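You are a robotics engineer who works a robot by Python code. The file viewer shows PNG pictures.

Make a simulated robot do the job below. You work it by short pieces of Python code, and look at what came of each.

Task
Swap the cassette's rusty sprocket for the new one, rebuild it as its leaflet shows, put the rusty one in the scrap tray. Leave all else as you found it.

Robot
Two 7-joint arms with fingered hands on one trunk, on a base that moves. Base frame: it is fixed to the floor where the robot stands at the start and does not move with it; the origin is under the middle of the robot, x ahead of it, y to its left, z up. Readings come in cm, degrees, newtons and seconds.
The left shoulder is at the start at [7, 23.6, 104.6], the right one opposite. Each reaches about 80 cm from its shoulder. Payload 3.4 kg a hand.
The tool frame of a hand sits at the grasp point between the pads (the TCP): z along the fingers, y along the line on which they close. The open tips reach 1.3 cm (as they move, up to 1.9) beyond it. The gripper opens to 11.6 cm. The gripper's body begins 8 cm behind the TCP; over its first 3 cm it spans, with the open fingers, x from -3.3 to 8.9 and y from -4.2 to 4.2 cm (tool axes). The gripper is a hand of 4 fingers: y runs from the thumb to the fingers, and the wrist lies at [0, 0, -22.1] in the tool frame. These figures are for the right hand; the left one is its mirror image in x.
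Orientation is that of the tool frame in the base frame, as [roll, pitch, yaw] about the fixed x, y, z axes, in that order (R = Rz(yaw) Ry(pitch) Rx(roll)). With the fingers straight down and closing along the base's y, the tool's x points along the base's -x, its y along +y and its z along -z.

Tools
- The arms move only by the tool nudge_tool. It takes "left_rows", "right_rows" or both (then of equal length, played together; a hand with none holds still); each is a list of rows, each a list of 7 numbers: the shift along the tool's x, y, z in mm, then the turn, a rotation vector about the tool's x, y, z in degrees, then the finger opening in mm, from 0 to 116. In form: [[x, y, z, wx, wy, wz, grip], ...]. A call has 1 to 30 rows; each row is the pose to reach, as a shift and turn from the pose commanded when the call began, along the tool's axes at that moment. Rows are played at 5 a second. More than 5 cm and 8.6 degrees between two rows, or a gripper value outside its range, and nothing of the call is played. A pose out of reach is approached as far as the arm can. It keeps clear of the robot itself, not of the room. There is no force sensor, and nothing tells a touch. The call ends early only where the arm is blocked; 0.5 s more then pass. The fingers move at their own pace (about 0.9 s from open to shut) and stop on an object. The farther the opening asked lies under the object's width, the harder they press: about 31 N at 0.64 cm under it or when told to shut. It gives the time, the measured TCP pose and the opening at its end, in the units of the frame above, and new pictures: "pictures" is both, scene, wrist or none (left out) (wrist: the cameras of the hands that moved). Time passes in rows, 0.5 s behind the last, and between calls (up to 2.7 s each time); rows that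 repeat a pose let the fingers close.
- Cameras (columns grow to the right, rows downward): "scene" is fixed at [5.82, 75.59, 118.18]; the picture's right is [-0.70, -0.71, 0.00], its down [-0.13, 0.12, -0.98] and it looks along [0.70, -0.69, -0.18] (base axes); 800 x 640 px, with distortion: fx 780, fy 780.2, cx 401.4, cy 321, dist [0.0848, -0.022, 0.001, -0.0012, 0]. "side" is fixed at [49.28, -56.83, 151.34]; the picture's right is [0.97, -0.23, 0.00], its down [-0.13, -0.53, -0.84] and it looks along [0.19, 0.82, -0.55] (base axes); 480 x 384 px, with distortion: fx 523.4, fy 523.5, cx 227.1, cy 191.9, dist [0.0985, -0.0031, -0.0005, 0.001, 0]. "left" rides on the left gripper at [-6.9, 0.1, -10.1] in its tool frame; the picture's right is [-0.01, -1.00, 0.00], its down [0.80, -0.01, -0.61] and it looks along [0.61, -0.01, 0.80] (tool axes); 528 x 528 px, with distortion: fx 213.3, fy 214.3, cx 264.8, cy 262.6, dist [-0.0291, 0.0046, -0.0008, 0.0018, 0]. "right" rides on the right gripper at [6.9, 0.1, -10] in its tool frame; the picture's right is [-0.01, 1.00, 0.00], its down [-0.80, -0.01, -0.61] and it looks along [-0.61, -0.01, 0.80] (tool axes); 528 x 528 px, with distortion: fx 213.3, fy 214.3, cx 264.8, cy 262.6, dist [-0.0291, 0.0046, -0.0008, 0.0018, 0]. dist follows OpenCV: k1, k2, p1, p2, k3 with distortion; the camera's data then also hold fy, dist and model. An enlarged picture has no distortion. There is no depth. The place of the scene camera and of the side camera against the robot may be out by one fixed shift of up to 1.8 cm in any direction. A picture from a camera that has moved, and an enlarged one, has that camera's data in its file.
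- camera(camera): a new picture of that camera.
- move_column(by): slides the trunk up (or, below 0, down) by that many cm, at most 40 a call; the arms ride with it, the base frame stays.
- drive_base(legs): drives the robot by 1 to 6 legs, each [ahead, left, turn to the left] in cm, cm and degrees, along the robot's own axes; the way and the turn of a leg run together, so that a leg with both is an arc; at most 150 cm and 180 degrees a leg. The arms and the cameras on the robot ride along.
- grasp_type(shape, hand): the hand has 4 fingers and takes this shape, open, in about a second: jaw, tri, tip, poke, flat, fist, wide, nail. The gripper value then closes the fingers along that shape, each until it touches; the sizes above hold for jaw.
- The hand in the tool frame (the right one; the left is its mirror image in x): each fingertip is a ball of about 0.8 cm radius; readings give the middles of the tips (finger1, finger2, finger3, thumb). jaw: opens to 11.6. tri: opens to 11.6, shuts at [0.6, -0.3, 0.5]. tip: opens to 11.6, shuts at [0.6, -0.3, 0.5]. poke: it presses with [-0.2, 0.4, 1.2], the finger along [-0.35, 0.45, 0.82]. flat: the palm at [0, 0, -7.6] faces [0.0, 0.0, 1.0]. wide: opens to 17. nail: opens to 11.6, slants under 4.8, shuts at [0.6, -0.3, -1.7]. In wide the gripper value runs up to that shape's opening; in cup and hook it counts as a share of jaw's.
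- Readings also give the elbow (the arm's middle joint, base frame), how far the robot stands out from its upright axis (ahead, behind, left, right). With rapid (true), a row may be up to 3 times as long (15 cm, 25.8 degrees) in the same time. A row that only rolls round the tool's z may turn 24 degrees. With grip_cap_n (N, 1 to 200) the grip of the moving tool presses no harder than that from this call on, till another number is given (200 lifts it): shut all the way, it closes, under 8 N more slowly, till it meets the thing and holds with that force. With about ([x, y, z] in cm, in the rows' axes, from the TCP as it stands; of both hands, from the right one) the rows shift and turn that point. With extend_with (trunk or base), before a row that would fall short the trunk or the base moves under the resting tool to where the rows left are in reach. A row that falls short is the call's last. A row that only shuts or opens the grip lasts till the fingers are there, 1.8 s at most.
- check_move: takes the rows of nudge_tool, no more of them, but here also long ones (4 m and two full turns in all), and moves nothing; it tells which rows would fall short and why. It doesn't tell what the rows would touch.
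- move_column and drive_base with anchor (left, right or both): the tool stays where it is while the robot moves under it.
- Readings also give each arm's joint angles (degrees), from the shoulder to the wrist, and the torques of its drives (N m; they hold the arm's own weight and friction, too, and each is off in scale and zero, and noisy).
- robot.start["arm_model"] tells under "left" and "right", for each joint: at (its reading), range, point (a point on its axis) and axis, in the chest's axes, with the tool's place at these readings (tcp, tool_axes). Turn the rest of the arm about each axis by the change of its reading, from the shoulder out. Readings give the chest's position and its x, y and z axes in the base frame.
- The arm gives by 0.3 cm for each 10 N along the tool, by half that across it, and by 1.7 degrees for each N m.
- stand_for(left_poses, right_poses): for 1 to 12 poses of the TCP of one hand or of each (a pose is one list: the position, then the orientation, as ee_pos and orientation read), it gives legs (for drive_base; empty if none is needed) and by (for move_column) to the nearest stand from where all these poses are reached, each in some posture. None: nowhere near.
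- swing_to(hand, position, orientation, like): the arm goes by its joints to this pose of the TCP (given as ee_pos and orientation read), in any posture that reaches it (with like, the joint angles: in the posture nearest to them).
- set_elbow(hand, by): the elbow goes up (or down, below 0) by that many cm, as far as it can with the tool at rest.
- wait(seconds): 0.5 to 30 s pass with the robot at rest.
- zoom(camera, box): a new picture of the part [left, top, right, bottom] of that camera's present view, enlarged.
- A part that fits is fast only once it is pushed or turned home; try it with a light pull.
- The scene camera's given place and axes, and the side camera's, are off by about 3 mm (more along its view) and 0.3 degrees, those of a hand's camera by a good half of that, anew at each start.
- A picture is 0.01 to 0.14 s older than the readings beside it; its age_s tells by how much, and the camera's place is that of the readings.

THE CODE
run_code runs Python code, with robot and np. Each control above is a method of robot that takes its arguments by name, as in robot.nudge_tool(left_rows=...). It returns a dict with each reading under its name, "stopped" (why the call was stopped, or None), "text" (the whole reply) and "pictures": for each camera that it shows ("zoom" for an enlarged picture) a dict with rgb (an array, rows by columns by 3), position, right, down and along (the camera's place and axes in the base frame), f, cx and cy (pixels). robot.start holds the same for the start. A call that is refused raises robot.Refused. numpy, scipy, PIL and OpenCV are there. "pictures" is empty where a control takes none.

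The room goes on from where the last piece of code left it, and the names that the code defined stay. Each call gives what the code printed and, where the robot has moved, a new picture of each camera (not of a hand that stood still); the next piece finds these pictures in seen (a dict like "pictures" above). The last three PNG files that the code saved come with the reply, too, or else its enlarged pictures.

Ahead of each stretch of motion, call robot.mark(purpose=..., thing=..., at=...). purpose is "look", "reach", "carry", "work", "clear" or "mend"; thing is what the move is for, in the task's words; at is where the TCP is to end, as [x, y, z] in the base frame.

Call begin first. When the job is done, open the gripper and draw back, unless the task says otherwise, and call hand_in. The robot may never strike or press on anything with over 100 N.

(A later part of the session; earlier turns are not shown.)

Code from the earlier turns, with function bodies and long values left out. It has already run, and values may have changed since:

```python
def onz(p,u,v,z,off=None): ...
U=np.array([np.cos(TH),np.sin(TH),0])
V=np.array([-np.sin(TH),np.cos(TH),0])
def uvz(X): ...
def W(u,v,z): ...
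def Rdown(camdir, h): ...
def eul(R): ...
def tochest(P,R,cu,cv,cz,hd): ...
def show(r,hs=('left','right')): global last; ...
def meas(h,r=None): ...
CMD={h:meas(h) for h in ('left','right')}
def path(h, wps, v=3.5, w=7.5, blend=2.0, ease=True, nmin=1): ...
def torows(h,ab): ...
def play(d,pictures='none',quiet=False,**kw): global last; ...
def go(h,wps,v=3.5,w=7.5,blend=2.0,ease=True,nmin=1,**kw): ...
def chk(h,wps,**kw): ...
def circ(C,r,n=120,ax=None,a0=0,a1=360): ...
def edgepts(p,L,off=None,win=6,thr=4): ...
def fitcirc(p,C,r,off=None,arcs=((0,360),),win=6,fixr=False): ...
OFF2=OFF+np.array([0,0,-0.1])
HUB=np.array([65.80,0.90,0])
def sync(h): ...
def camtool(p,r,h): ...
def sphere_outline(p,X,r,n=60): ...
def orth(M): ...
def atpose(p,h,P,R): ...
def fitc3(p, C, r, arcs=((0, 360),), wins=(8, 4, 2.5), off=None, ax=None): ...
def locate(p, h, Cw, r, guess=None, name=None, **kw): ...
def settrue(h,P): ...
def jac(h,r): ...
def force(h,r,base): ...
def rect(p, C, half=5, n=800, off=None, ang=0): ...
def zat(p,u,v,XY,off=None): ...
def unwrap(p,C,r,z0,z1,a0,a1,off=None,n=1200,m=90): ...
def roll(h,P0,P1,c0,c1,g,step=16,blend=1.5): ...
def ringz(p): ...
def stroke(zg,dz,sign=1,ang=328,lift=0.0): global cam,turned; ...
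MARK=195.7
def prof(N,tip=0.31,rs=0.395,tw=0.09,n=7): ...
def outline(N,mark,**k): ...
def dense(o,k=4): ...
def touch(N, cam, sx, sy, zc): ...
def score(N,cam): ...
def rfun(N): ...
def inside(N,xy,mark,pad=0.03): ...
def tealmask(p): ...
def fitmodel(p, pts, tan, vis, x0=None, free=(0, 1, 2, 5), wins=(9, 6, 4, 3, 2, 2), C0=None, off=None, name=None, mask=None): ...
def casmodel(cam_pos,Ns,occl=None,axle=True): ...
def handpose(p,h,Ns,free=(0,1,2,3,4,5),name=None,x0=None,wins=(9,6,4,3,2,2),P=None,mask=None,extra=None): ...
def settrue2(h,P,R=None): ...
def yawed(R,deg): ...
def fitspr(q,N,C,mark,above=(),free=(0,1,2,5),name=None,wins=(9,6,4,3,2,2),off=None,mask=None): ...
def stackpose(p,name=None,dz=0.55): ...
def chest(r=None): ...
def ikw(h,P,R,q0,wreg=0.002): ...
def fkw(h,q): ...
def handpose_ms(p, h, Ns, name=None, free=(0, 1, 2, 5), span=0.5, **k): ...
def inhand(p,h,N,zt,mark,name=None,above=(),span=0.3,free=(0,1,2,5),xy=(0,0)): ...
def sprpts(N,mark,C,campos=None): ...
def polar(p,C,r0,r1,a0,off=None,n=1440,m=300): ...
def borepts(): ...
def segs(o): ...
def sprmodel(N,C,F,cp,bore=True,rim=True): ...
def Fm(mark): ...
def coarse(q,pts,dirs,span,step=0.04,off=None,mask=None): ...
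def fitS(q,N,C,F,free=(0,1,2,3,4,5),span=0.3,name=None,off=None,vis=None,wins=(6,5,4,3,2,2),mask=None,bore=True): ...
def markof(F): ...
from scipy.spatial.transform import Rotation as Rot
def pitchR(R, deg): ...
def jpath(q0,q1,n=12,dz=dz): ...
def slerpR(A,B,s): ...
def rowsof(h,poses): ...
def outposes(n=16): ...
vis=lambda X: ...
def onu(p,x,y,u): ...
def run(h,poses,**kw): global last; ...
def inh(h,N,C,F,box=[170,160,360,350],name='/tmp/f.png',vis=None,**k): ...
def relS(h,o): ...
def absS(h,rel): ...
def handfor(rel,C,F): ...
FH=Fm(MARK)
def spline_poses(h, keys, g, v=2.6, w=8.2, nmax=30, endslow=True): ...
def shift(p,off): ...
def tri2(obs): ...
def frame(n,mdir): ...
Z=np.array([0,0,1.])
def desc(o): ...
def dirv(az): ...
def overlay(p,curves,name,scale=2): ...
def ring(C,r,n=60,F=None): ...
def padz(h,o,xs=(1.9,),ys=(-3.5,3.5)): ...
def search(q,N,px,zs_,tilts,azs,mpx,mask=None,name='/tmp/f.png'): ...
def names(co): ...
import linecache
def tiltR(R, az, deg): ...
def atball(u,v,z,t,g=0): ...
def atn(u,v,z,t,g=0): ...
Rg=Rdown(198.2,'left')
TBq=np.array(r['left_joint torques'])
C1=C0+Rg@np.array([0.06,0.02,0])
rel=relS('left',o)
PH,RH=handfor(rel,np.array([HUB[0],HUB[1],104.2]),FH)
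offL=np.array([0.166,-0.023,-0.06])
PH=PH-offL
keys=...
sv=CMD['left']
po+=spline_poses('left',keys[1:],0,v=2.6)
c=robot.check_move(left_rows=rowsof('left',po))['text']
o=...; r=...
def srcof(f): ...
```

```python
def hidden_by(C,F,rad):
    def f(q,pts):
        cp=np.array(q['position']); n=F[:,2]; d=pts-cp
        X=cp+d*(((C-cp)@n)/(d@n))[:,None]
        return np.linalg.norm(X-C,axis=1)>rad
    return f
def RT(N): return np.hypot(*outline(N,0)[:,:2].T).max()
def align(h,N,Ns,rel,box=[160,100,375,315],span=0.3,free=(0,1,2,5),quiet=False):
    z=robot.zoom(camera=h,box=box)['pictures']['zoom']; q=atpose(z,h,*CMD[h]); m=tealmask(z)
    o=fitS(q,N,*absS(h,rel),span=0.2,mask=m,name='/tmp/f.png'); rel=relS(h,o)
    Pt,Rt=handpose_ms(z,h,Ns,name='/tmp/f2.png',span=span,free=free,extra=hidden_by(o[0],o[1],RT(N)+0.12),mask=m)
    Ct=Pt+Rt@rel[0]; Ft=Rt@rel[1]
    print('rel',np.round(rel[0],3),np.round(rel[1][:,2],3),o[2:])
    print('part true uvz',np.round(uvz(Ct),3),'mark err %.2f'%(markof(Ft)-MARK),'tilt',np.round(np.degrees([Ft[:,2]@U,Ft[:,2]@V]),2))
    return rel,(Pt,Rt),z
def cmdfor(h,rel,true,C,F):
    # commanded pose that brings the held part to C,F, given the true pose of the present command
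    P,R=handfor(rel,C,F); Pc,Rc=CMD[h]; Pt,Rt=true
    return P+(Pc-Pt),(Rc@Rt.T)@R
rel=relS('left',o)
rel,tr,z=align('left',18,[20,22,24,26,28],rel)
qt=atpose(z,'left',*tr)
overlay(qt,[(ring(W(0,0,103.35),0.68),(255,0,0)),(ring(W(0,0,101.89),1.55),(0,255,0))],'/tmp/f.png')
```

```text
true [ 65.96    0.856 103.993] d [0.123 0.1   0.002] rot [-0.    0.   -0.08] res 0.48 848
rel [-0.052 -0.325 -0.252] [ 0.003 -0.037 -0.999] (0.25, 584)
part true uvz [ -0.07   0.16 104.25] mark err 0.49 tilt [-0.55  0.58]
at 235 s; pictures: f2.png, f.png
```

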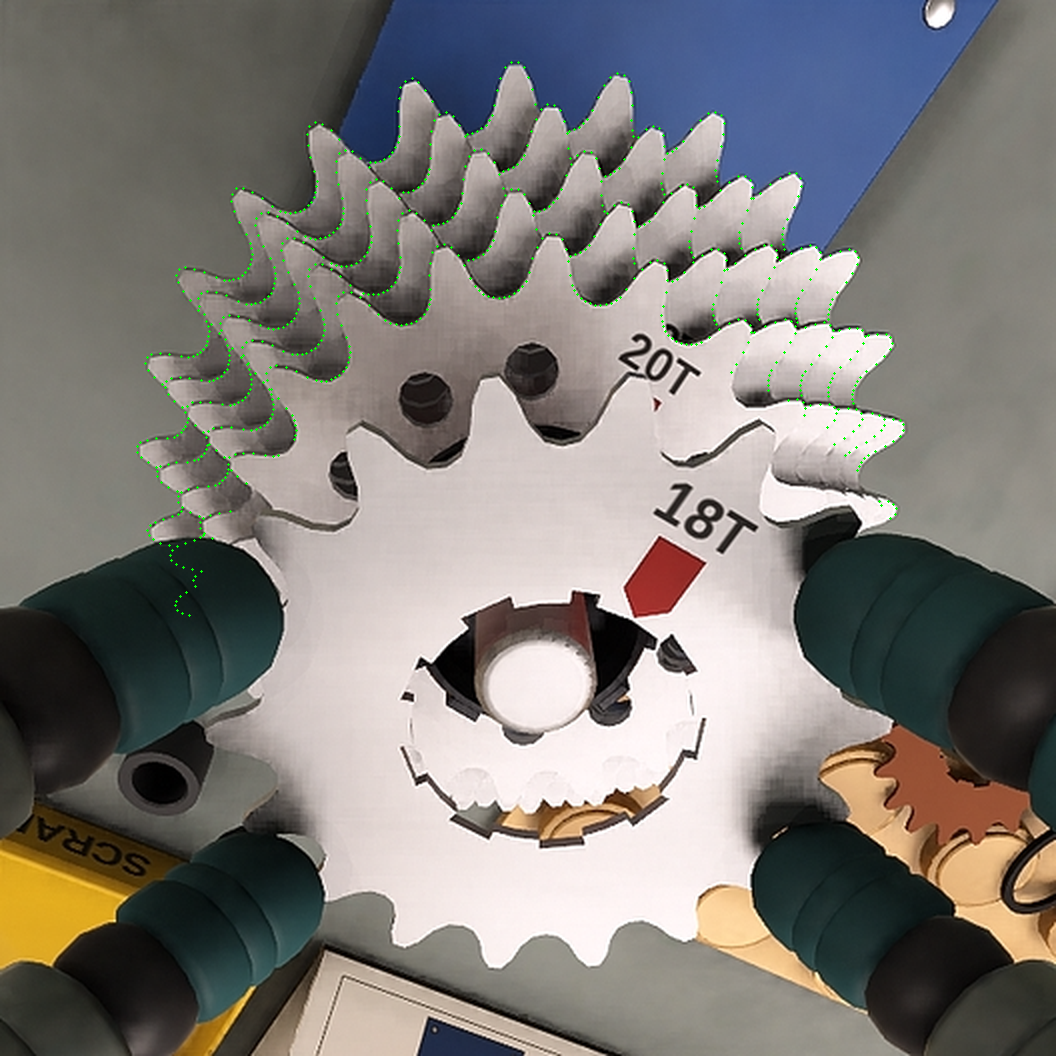

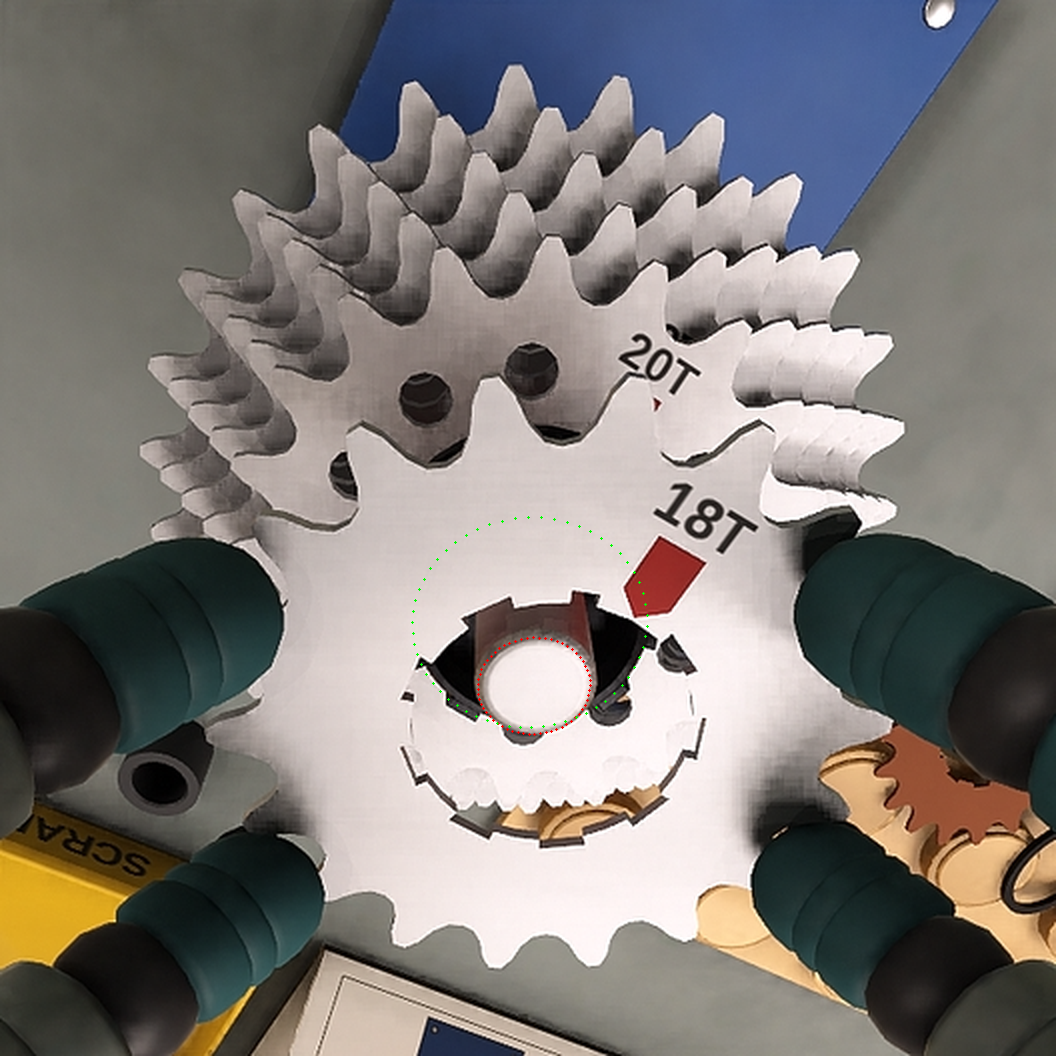

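```python
def H(z): return np.array([HUB[0],HUB[1],z])
po=[cmdfor('left',rel,tr,H(zz),FH)+(0,) for zz in (103.5,102.75,102.3)]
robot.mark(purpose='carry',thing='new sprocket',at=[float(x) for x in po[-1][0]])
r=run('left',po)
TBh=np.array(r['left_joint torques'])
rel,tr,z=align('left',18,[20,22,24,26,28],rel)
```

```text
t 235.9 stopped None uvz [  0.13  -0.51 102.14] cmd [  0.06  -0.31 102.03] w 5.59 
 tips [[-1.97, 3.22, -1.03], [1.86, 3.19, -1.04], [1.81, -3.62, -0.63], [-1.87, -3.4, -0.84]] 
 q [61.2, 5.4, -81.4, 92.4, 62.2, -97.9, 24.3] tq [10.12, -2.36, 4.93, 2.17, 0.01, 0.07, 0.0]
true [ 66.081   0.661 102.051] d [0.143 0.044 0.016] rot [ 0.     0.    -0.005] res 0.48 745
rel [-0.044 -0.325 -0.237] [-0.001 -0.037 -0.999] (0.25, 575)
part true uvz [  0.01  -0.05 102.3 ] mark err 0.14 tilt [-0.18 -0.13]
at 236 s; pictures: scene, left, side, f.png, f2.png
```

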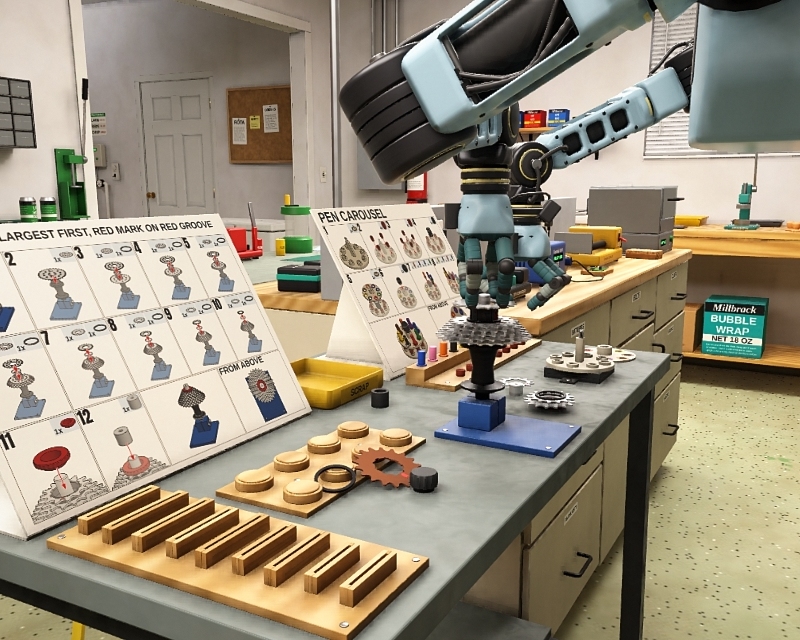

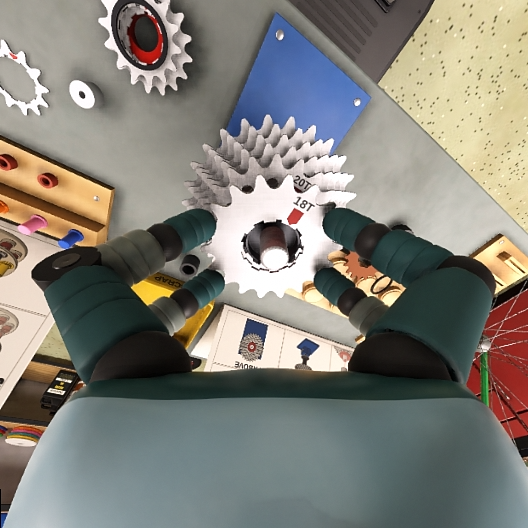

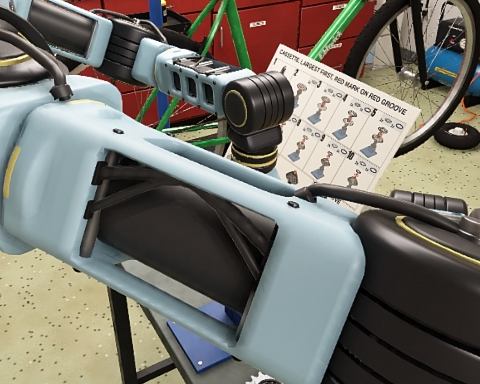

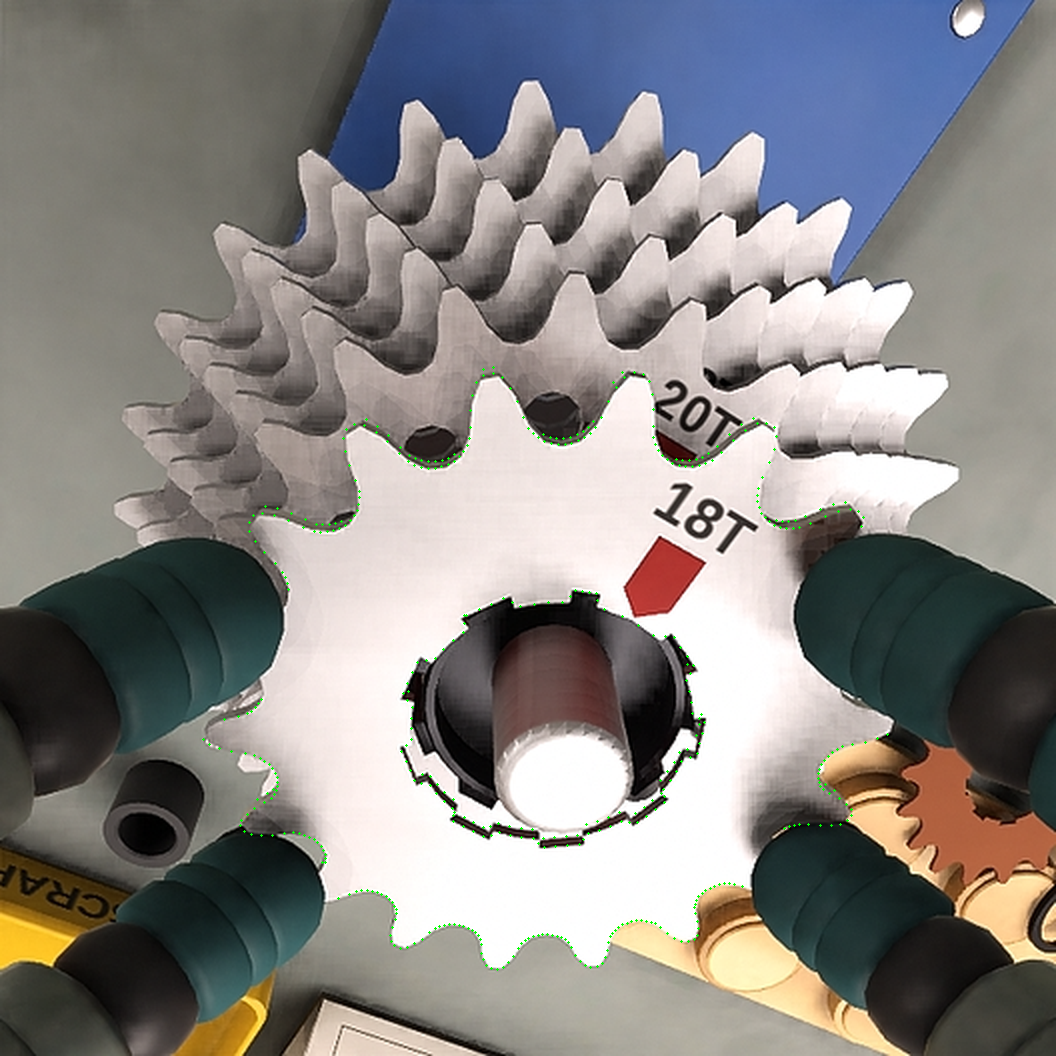

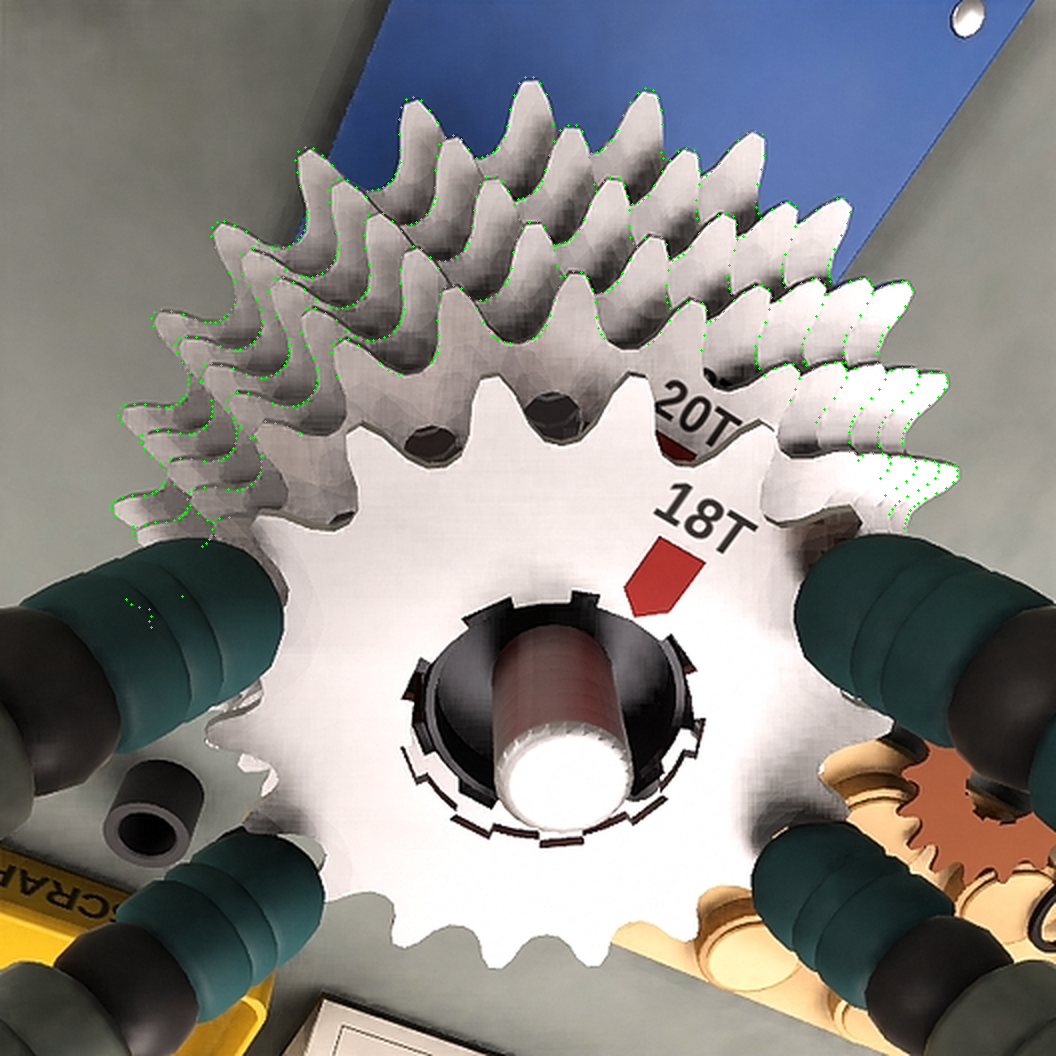

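```python
po=[cmdfor('left',rel,tr,H(zz),FH)+(0,) for zz in (102.2,102.02,101.85,101.62)]
r=run('left',po)
print(force('left',r,TBh))
rel,tr,z=align('left',18,[20,22,24,26,28],rel)
```

```text
t 237.1 stopped None uvz [  0.21  -0.23 101.5 ] cmd [  0.05  -0.26 101.35] w 5.59 
 tips [[-1.97, 3.22, -1.03], [1.86, 3.19, -1.04], [1.81, -3.62, -0.63], [-1.95, -3.53, -0.87]] 
 q [60.6, 5.8, -81.9, 92.4, 61.6, -97.1, 24.1] tq [10.1, -0.98, 4.49, 2.02, 0.01, -0.29, 0.03]
[-0.57  1.94 -0.47 -0.06  0.01  0.03]
true [ 66.02    0.726 101.392] d [0.106 0.06  0.037] rot [-0.     0.     0.123] res 0.5 701
rel [-0.055 -0.331 -0.254] [ 0.002 -0.039 -0.999] (0.28, 495)
part true uvz [ -0.04   0.02 101.66] mark err 0.12 tilt [0.12 0.2 ]
at 237 s; pictures: scene, left, side, f.png, f2.png
```

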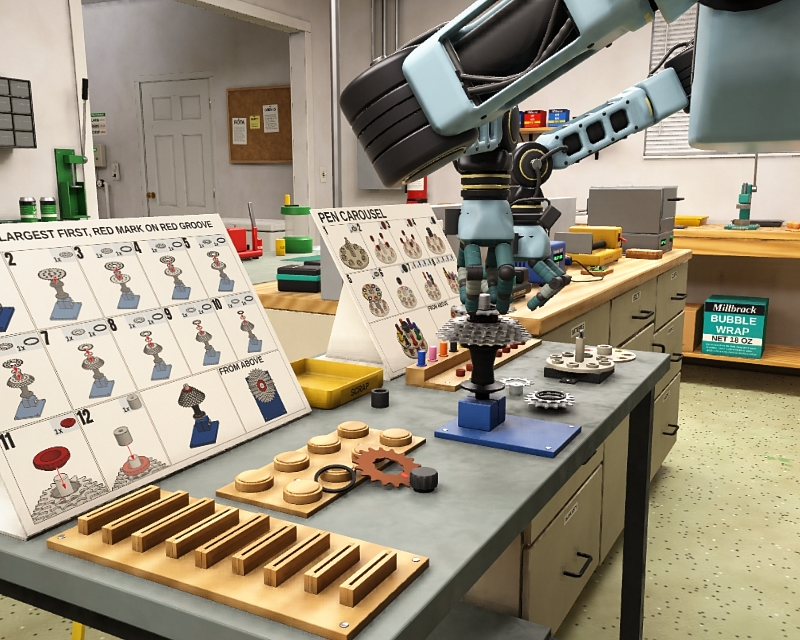

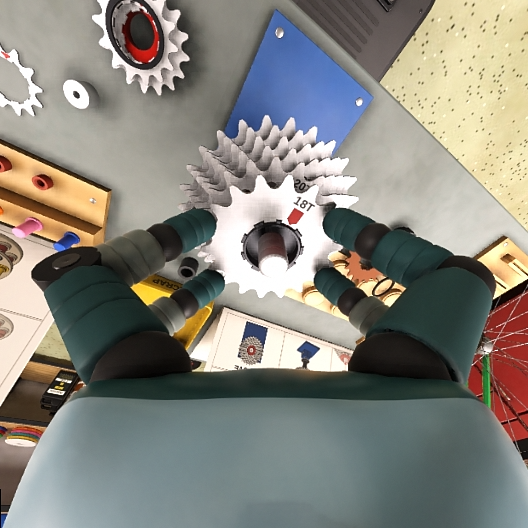

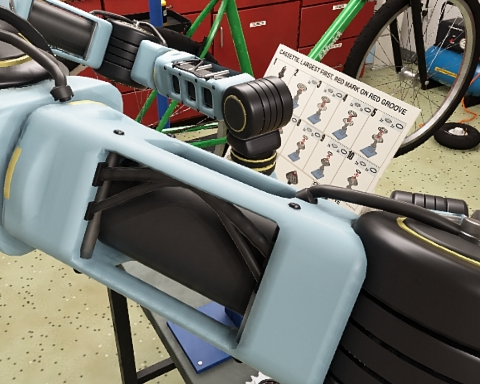

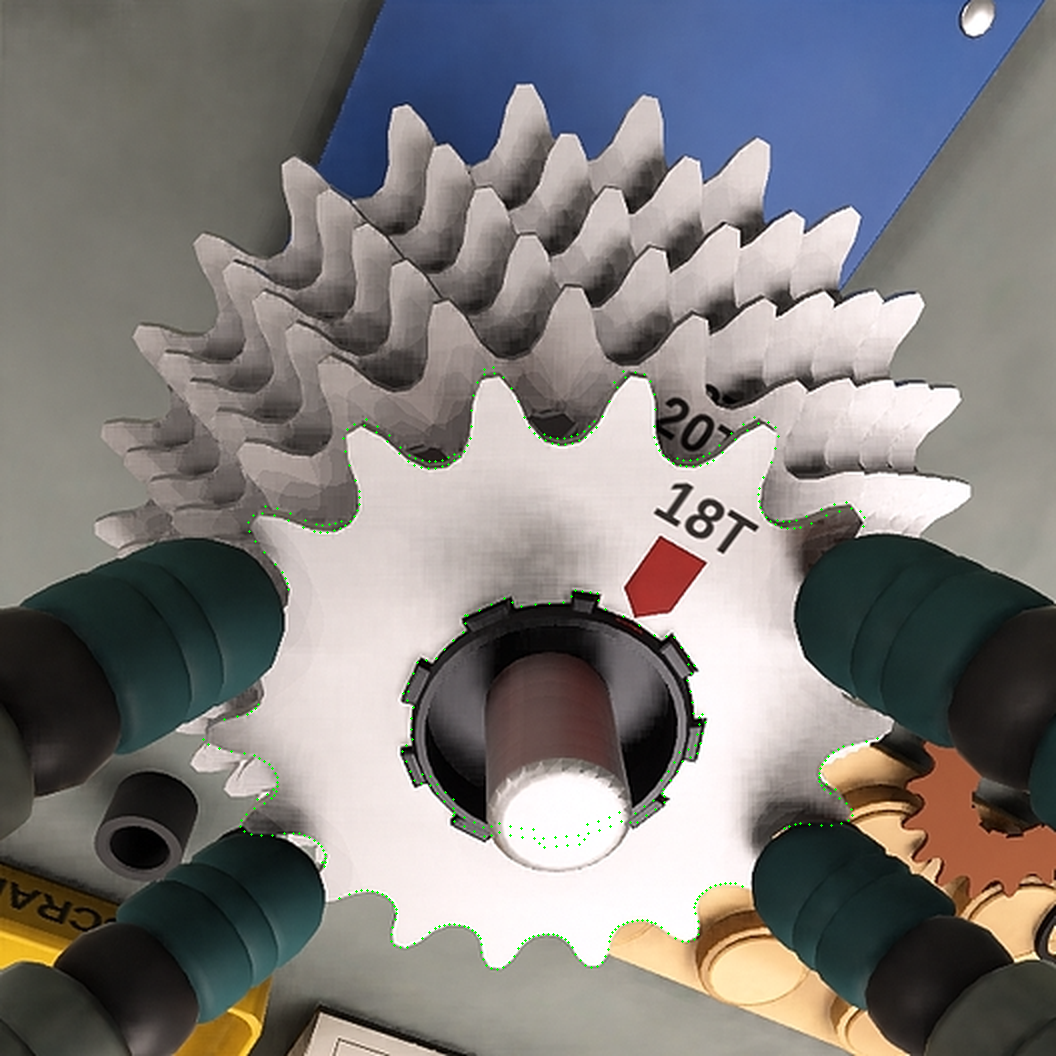

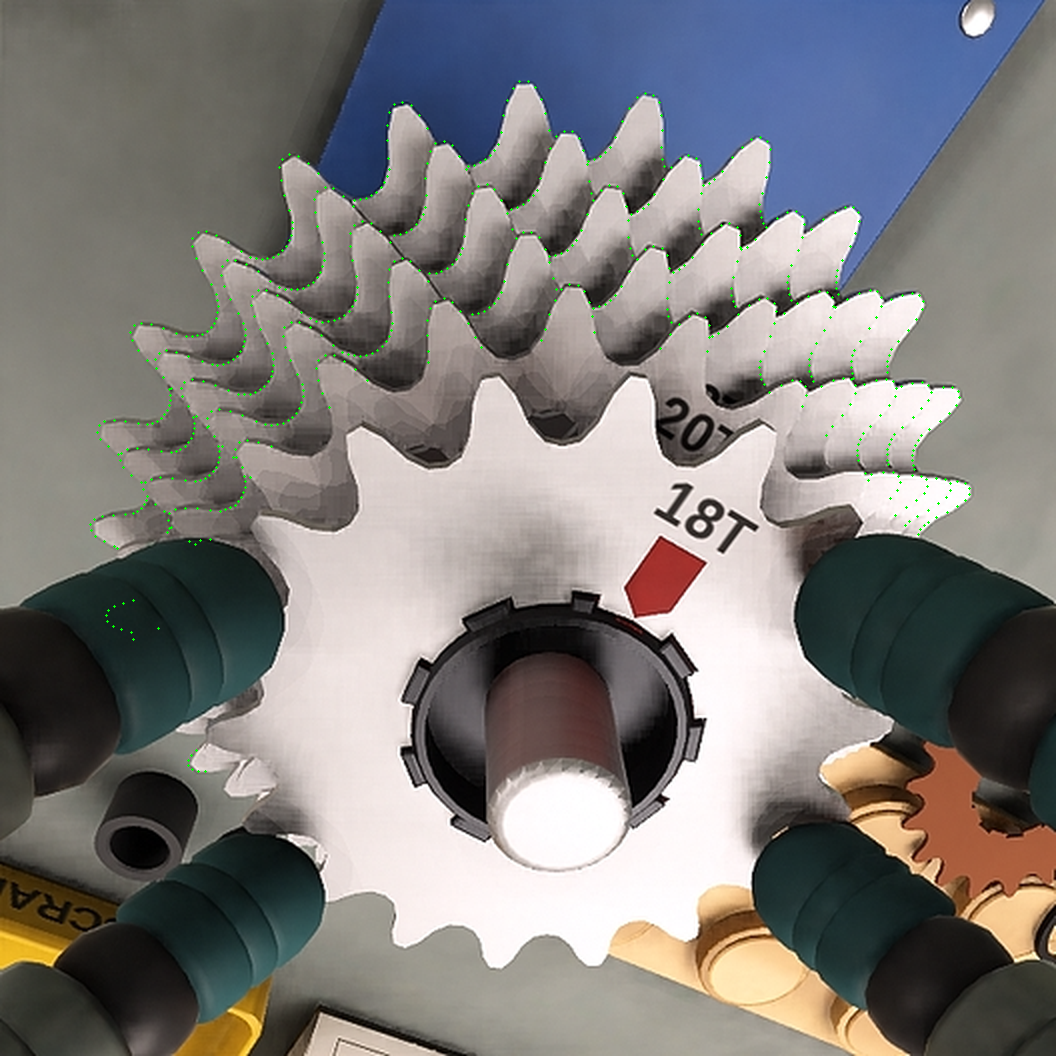

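```python
tr2=(tr[0]+0.5*(np.array([0.143,0.044,0.016])-(tr[0]-CMD['left'][0])),tr[1])
po=[cmdfor('left',rel,tr2,H(zz),FH)+(0,) for zz in (101.25,100.85,100.5,100.28)]
r=run('left',po)
print(force('left',r,TBh))
rel,tr,z=align('left',18,[20,22,24,26,28],rel)
```

```text
t 238.2 stopped None uvz [  0.26  -0.24 100.25] cmd [ 0.07 -0.27 99.99] w 5.59 
 tips [[-1.97, 3.22, -1.03], [1.86, 3.19, -1.04], [1.81, -3.62, -0.63], [-1.95, -3.53, -0.87]] 
 q [59.7, 5.7, -82.7, 91.1, 60.6, -95.7, 23.5] tq [8.51, -1.07, 3.1, 0.93, -0.08, -0.21, -0.05]
[-0.16  1.37 -5.69  0.02  0.01 -0.05]
true [ 66.039   0.716 100.253] d [0.096 0.053 0.266] rot [-0.    -0.     0.099] res 0.51 764
rel [-0.055 -0.33  -0.24 ] [ 0.003 -0.041 -0.999] (0.46, 456)
part true uvz [ -0.03   0.01 100.51] mark err -0.05 tilt [-0.02  0.16]
at 238 s; pictures: scene, left, side, f.png, f2.png
```

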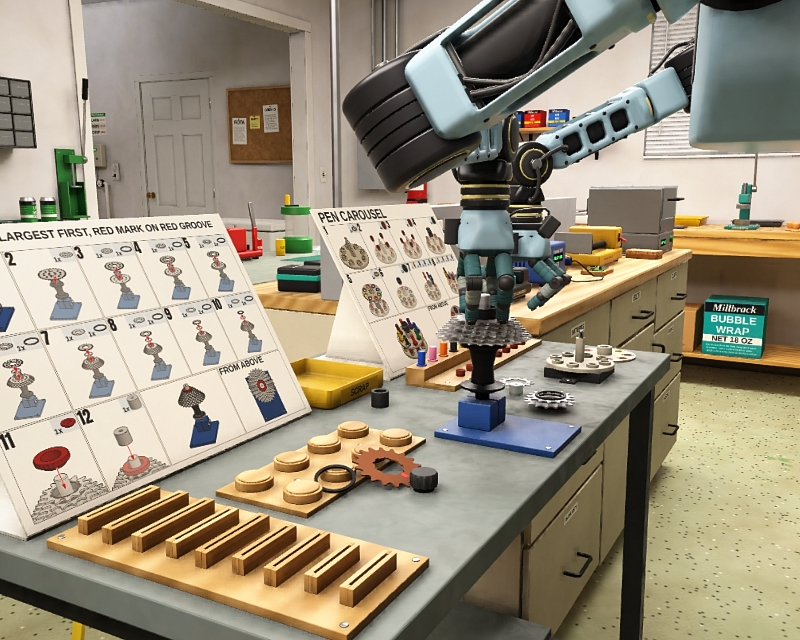

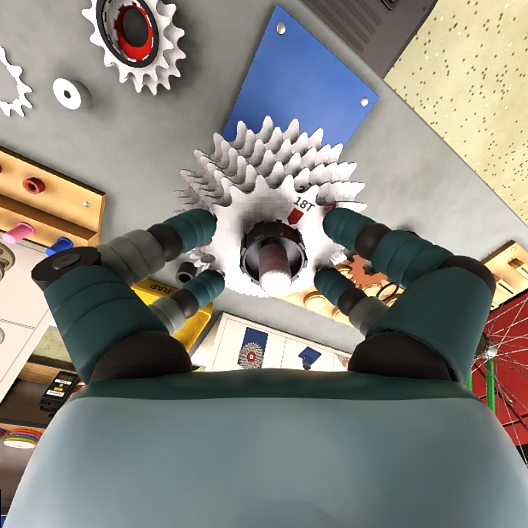

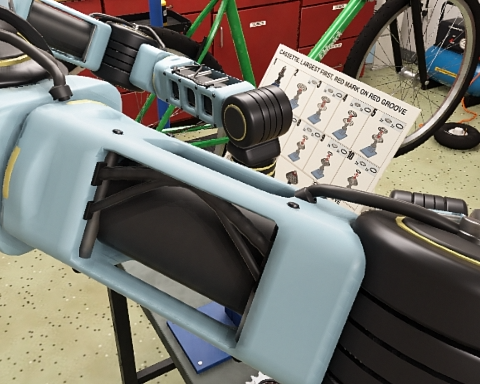

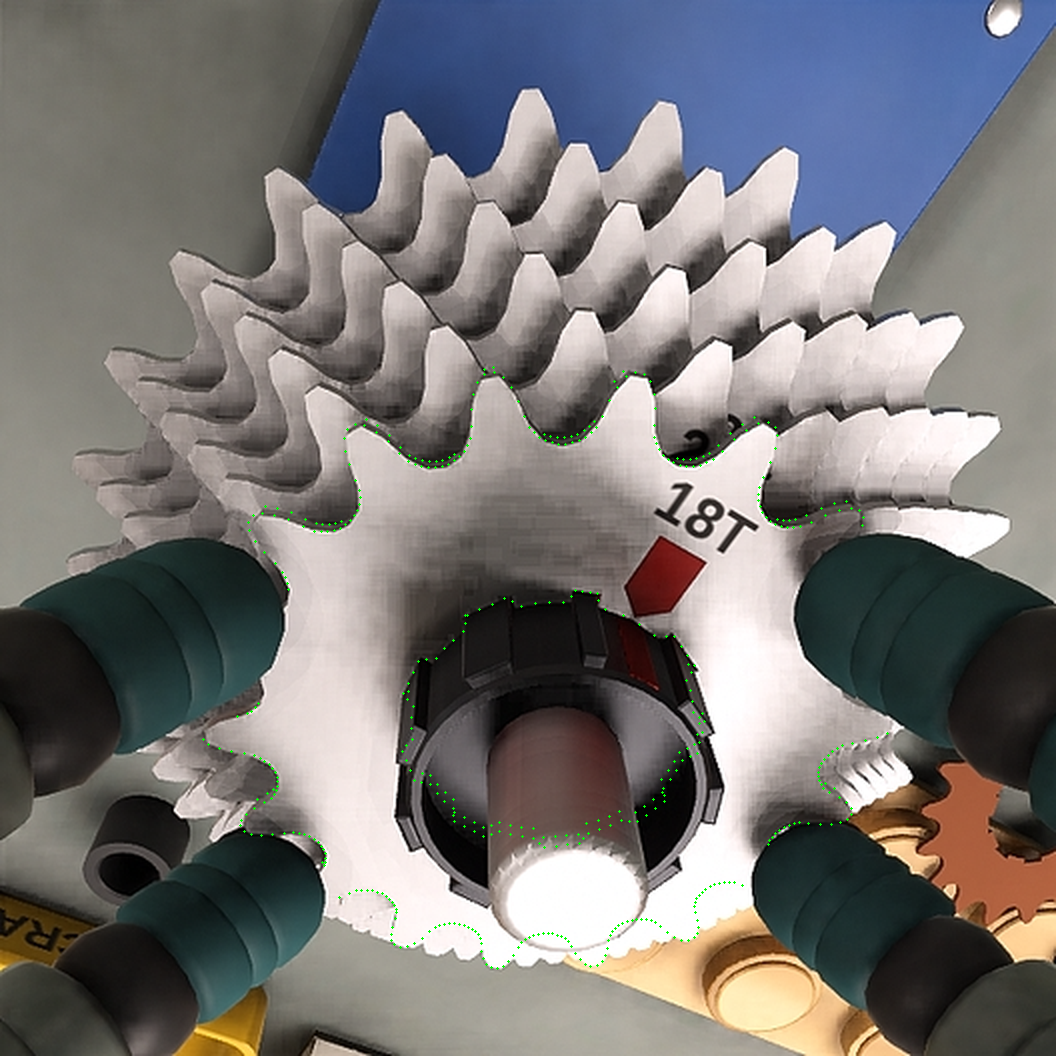

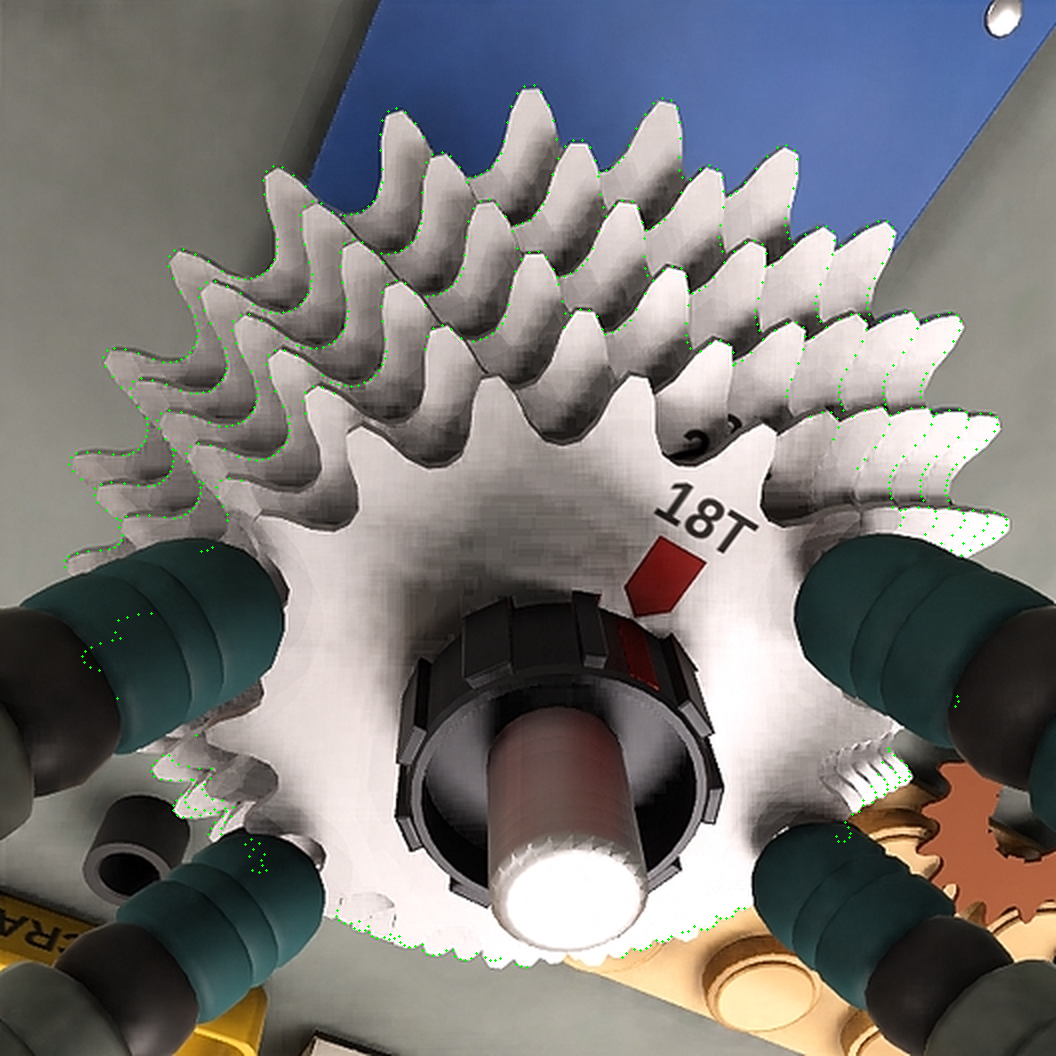

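```python
def ringmodel(C,F,cp,ro=2.1,ri=1.78,th=0.26,n=72):
    a=np.linspace(0,2*np.pi,n,endpoint=False); e=np.c_[np.cos(a),np.sin(a),0*a]; t=np.c_[-np.sin(a),np.cos(a),0*a]
    cl=F.T@(cp-C); P=[ro*e,ri*e]; T=[t,t]
    for rr,sg in ((ro,1),(ri,-1)):
        d=cl-rr*e; s=(sg*e*d).sum(1)/np.linalg.norm(d,axis=1)>0.25
        P.append(rr*e[s]-[0,0,th]); T.append(t[s])
    return np.vstack(P)@F.T+C,np.vstack(T)@F.T
def fitR(q,C,F,free=(0,1,2,3,4),span=0.3,name=None,vis=None,mask=None,wins=(6,5,4,3,2,2),**k):
    C=np.array(C,float); cp=np.array(q['position'])
    if mask is None: mask=tealmask(q)
    if span:
        pts,tan=ringmodel(C,F,cp,**k); v=np.ones(len(pts),bool) if vis is None else vis(pts)
        dirs=(np.array(q['right']),np.array(q['down'])) if 2 in free else (np.array([1.,0,0]),np.array([0,1.,0]))
        C=C+coarse(q,pts[v],dirs,span,max(span/12,0.02),None,mask)
    for i in range(2):
        pts,tan=ringmodel(C,F,cp,**k); v=np.ones(len(pts),bool) if vis is None else vis(pts)
        x,res,n=fitmodel(q,pts,tan,v,None,free,wins if i==0 else wins[-3:],C,None,name if i else None,mask)
        C=C+x[:3]; F=Rot.from_rotvec(x[3:],degrees=True).as_matrix()@F
    return C,F,res,n
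zs=robot.zoom(camera='scene',box=[285,435,385,515])['pictures']['zoom']; qs=shift(zs,OFF2)
nom=np.zeros(zs['rgb'].shape[:2],bool)
best=None
for zz in (87.3,87.6):
  for t in (18,26,34):
    for az in (80,110,140):
        C=onz(qs,(335-285)*8,(478-435)*8,zz); n=np.cos(np.radians(t))*Z+np.sin(np.radians(t))*dirv(az)
        o=fitR(qs,C,frame(n,U),span=0.25,mask=nom,wins=(10,8,5,4,3,2)); sc=o[3]/o[2]
        if best is None or sc>best[0]: best=(sc,o)
oC=fitR(qs,best[1][0],best[1][1],span=0,mask=nom,name='/tmp/f.png'); desc(oC)
```

```text
C [ 5.   25.31 87.48] tilt 17.4 down az(uv) 119 mark az(base) 17.1 (0.26, 185)
at 238 s; pictures: f.png
```

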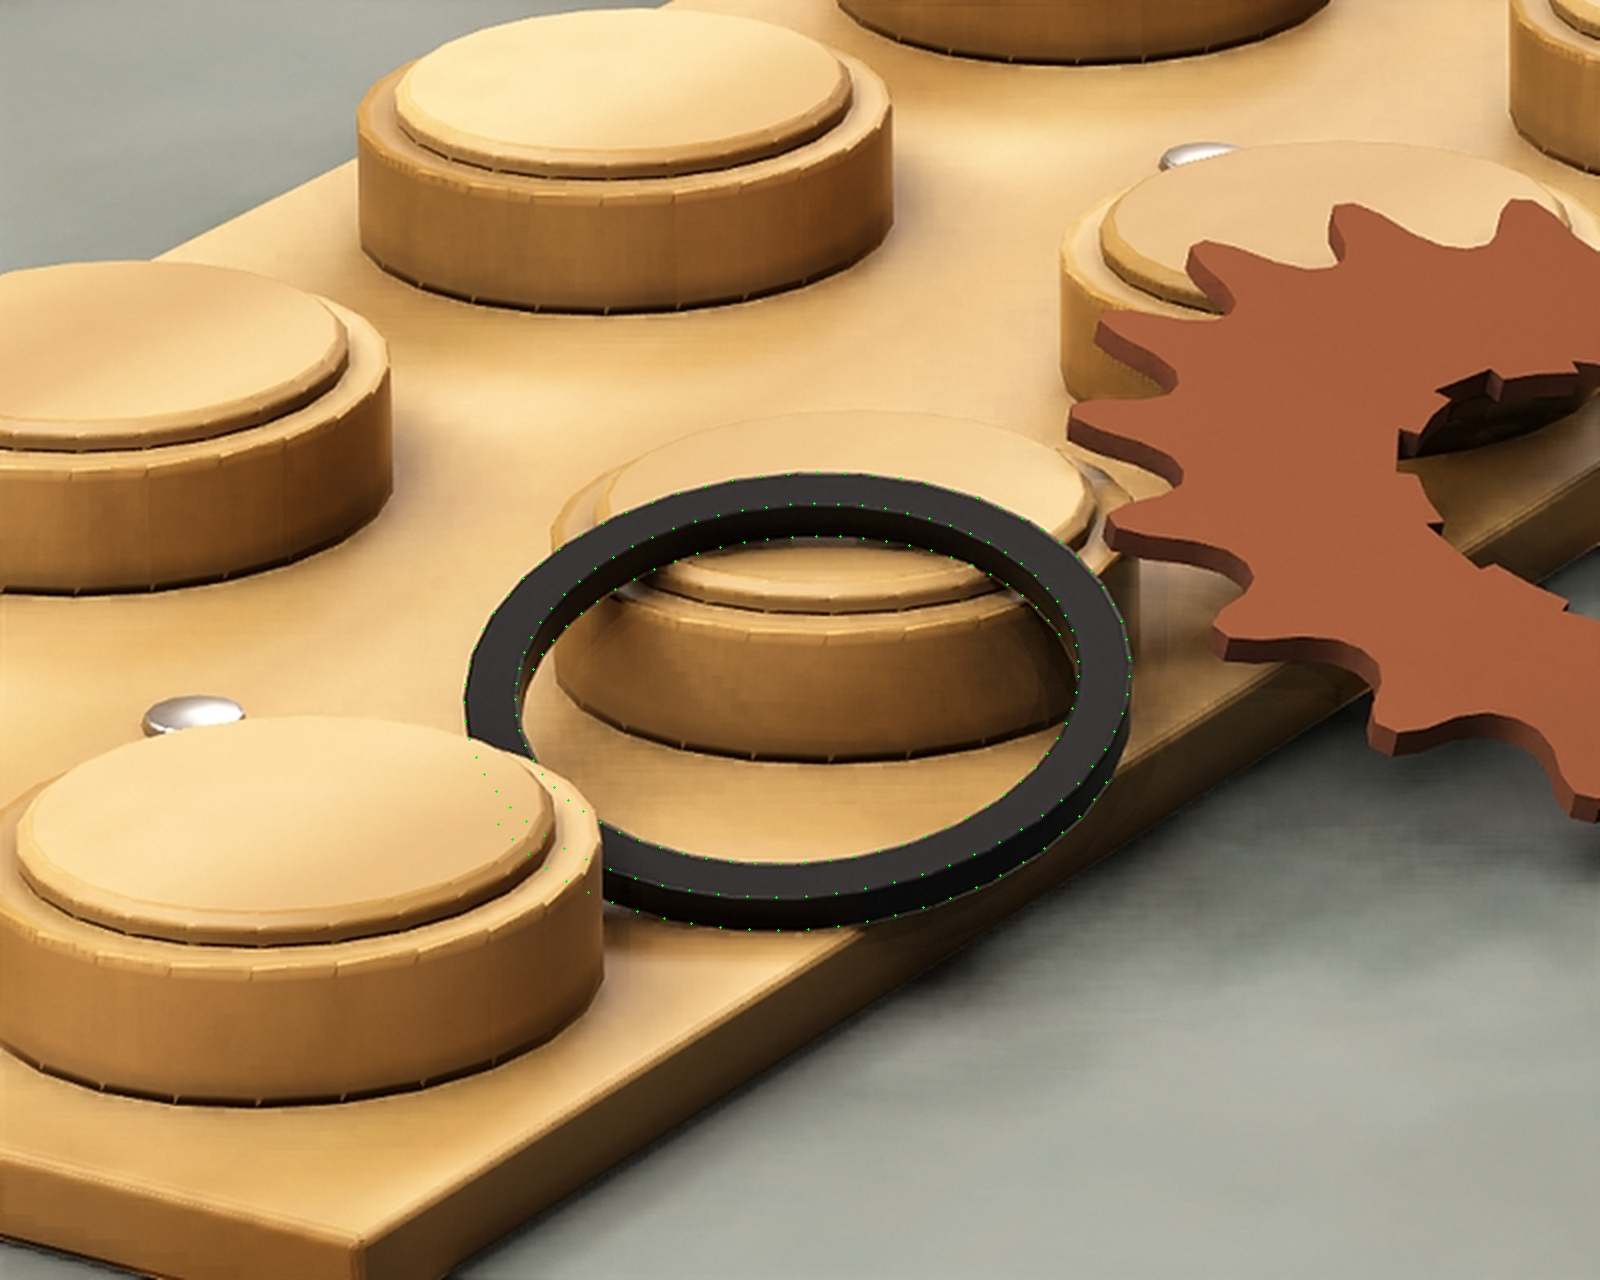

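```python
P0_,R0_=CMD['left']
robot.mark(purpose='clear',thing='new sprocket',at=[float(x) for x in P0_+4.5*Z])
def handon(nrm,yaz,camaz,h):
    # hand square to a plane, closing along azimuth yaz, camera toward camaz (table frame)
    yd=dirv(yaz); yd=yd-Z*(yd@nrm)/nrm[2]; yd/=np.linalg.norm(yd)
    Rr=Rdown(camaz+15.5,h)
    if yd@Rr[:,1]<0: yd=-yd
    zt=-nrm; return np.c_[np.cross(yd,zt),yd,zt]
nC=oC[1][:,2]
RC=handon(nC,10,100,'left')
RC=RC@Rot.from_rotvec([0,np.radians(3),0]).as_matrix()
print((RC@np.array([3.8,0,0]))[2],(handon(nC,10,100,'left')@np.array([3.8,0,0]))[2])
if (RC@np.array([3.8,0,0]))[2]<(handon(nC,10,100,'left')@np.array([3.8,0,0]))[2]: RC=handon(nC,10,100,'left')@Rot.from_rotvec([0,np.radians(-3),0]).as_matrix()
gripC=np.array([-1.9,0,-1.0])
PC=oC[0]-RC@gripC
po=[(P0_+0.3*Z,R0_,64),(P0_+0.7*Z,R0_,64),(P0_+1.6*Z,R0_,64)]
r=run('left',po,grip_cap_n=200)
robot.mark(purpose='reach',thing='spacer',at=[float(x) for x in PC+2.5*nC])
keys=[(W(0.3,0.5,104.6),slerpR(R0_,RC,0.04)),(W(2,9,104.5),slerpR(R0_,RC,0.4)),(W(3.5,21,98),slerpR(R0_,RC,0.85)),(PC+4.5*nC,RC),(PC+2.3*nC,RC)]
po=spline_poses('left',keys,37,v=3.0)
po=[(P,R,64 if i<1 else 37) for i,(P,R,g) in enumerate(po)]
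print(len(po),[np.round(uvz(p[0]),1).tolist() for p in po])
c=robot.check_move(left_rows=rowsof('left',po))['text']; print(c[:100])
if c.startswith('every'):
    r=run('left',po)
    z=robot.zoom(camera='left',box=[195,120,335,260])['pictures']['zoom']; q=atpose(z,'left',*CMD['left'])
    oC2=fitR(q,oC[0],oC[1],span=0.5,name='/tmp/f.png'); desc(oC2)
```

```text
1.2583485246412882 1.0700431241356574
t 239.4 stopped None uvz [  0.36  -0.18 101.61] cmd [  0.07  -0.27 101.59] w 6.41 
 tips [[-1.95, 3.92, -0.31], [1.95, 4.01, -0.28], [1.91, -3.92, -0.22], [-1.94, -3.92, -0.12]] 
 q [60.7, 5.6, -81.6, 92.1, 61.7, -97.5, 23.5] tq [10.91, -2.53, 4.89, 1.78, 0.12, -0.02, -0.03]
17 [[0.3, 0.4, 104.4], [0.7, 1.9, 106.4], [1.0, 3.6, 106.6], [1.4, 5.3, 106.2], [1.7, 7.0, 105.4], [2.0, 8.8, 104.6], [2.2, 10.7, 103.8], [2.4, 12.6, 103.1], [2.6, 14.5, 102.3], [2.8, 16.5, 101.4], [3.0, 18.4, 100.2], [3.4, 20.4, 98.6], [3.8, 22.2, 96.6], [4.3, 23.8, 94.2], [4.7, 24.4, 91.9], [4.9, 24.2, 90.3], [5.1, 23.8, 89.4]]
every row is in reach
left fingertips at the last pose, as now bent (base frame): [[59.9, 25.2, 88.7
t 243.4 stopped None uvz [ 4.97 24.03 89.34] cmd [ 5.07 23.83 89.37] w 3.57 
 tips [[-1.89, 2.55, -1.75], [1.96, 2.51, -1.68], [1.89, -2.44, -1.69], [-1.93, -2.4, -1.62]] 
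 q [56.7, 57.9, -96.7, 104.5, 65.6, -42.1, -117.8] tq [8.89, 3.42, 4.75, 1.41, -0.03, 0.23, 0.0]
C [ 5.13 25.42 87.49] tilt 16.7 down az(uv) 120 mark az(base) 17.0 (0.29, 167)
at 243 s; pictures: scene, left, side, f.png
```

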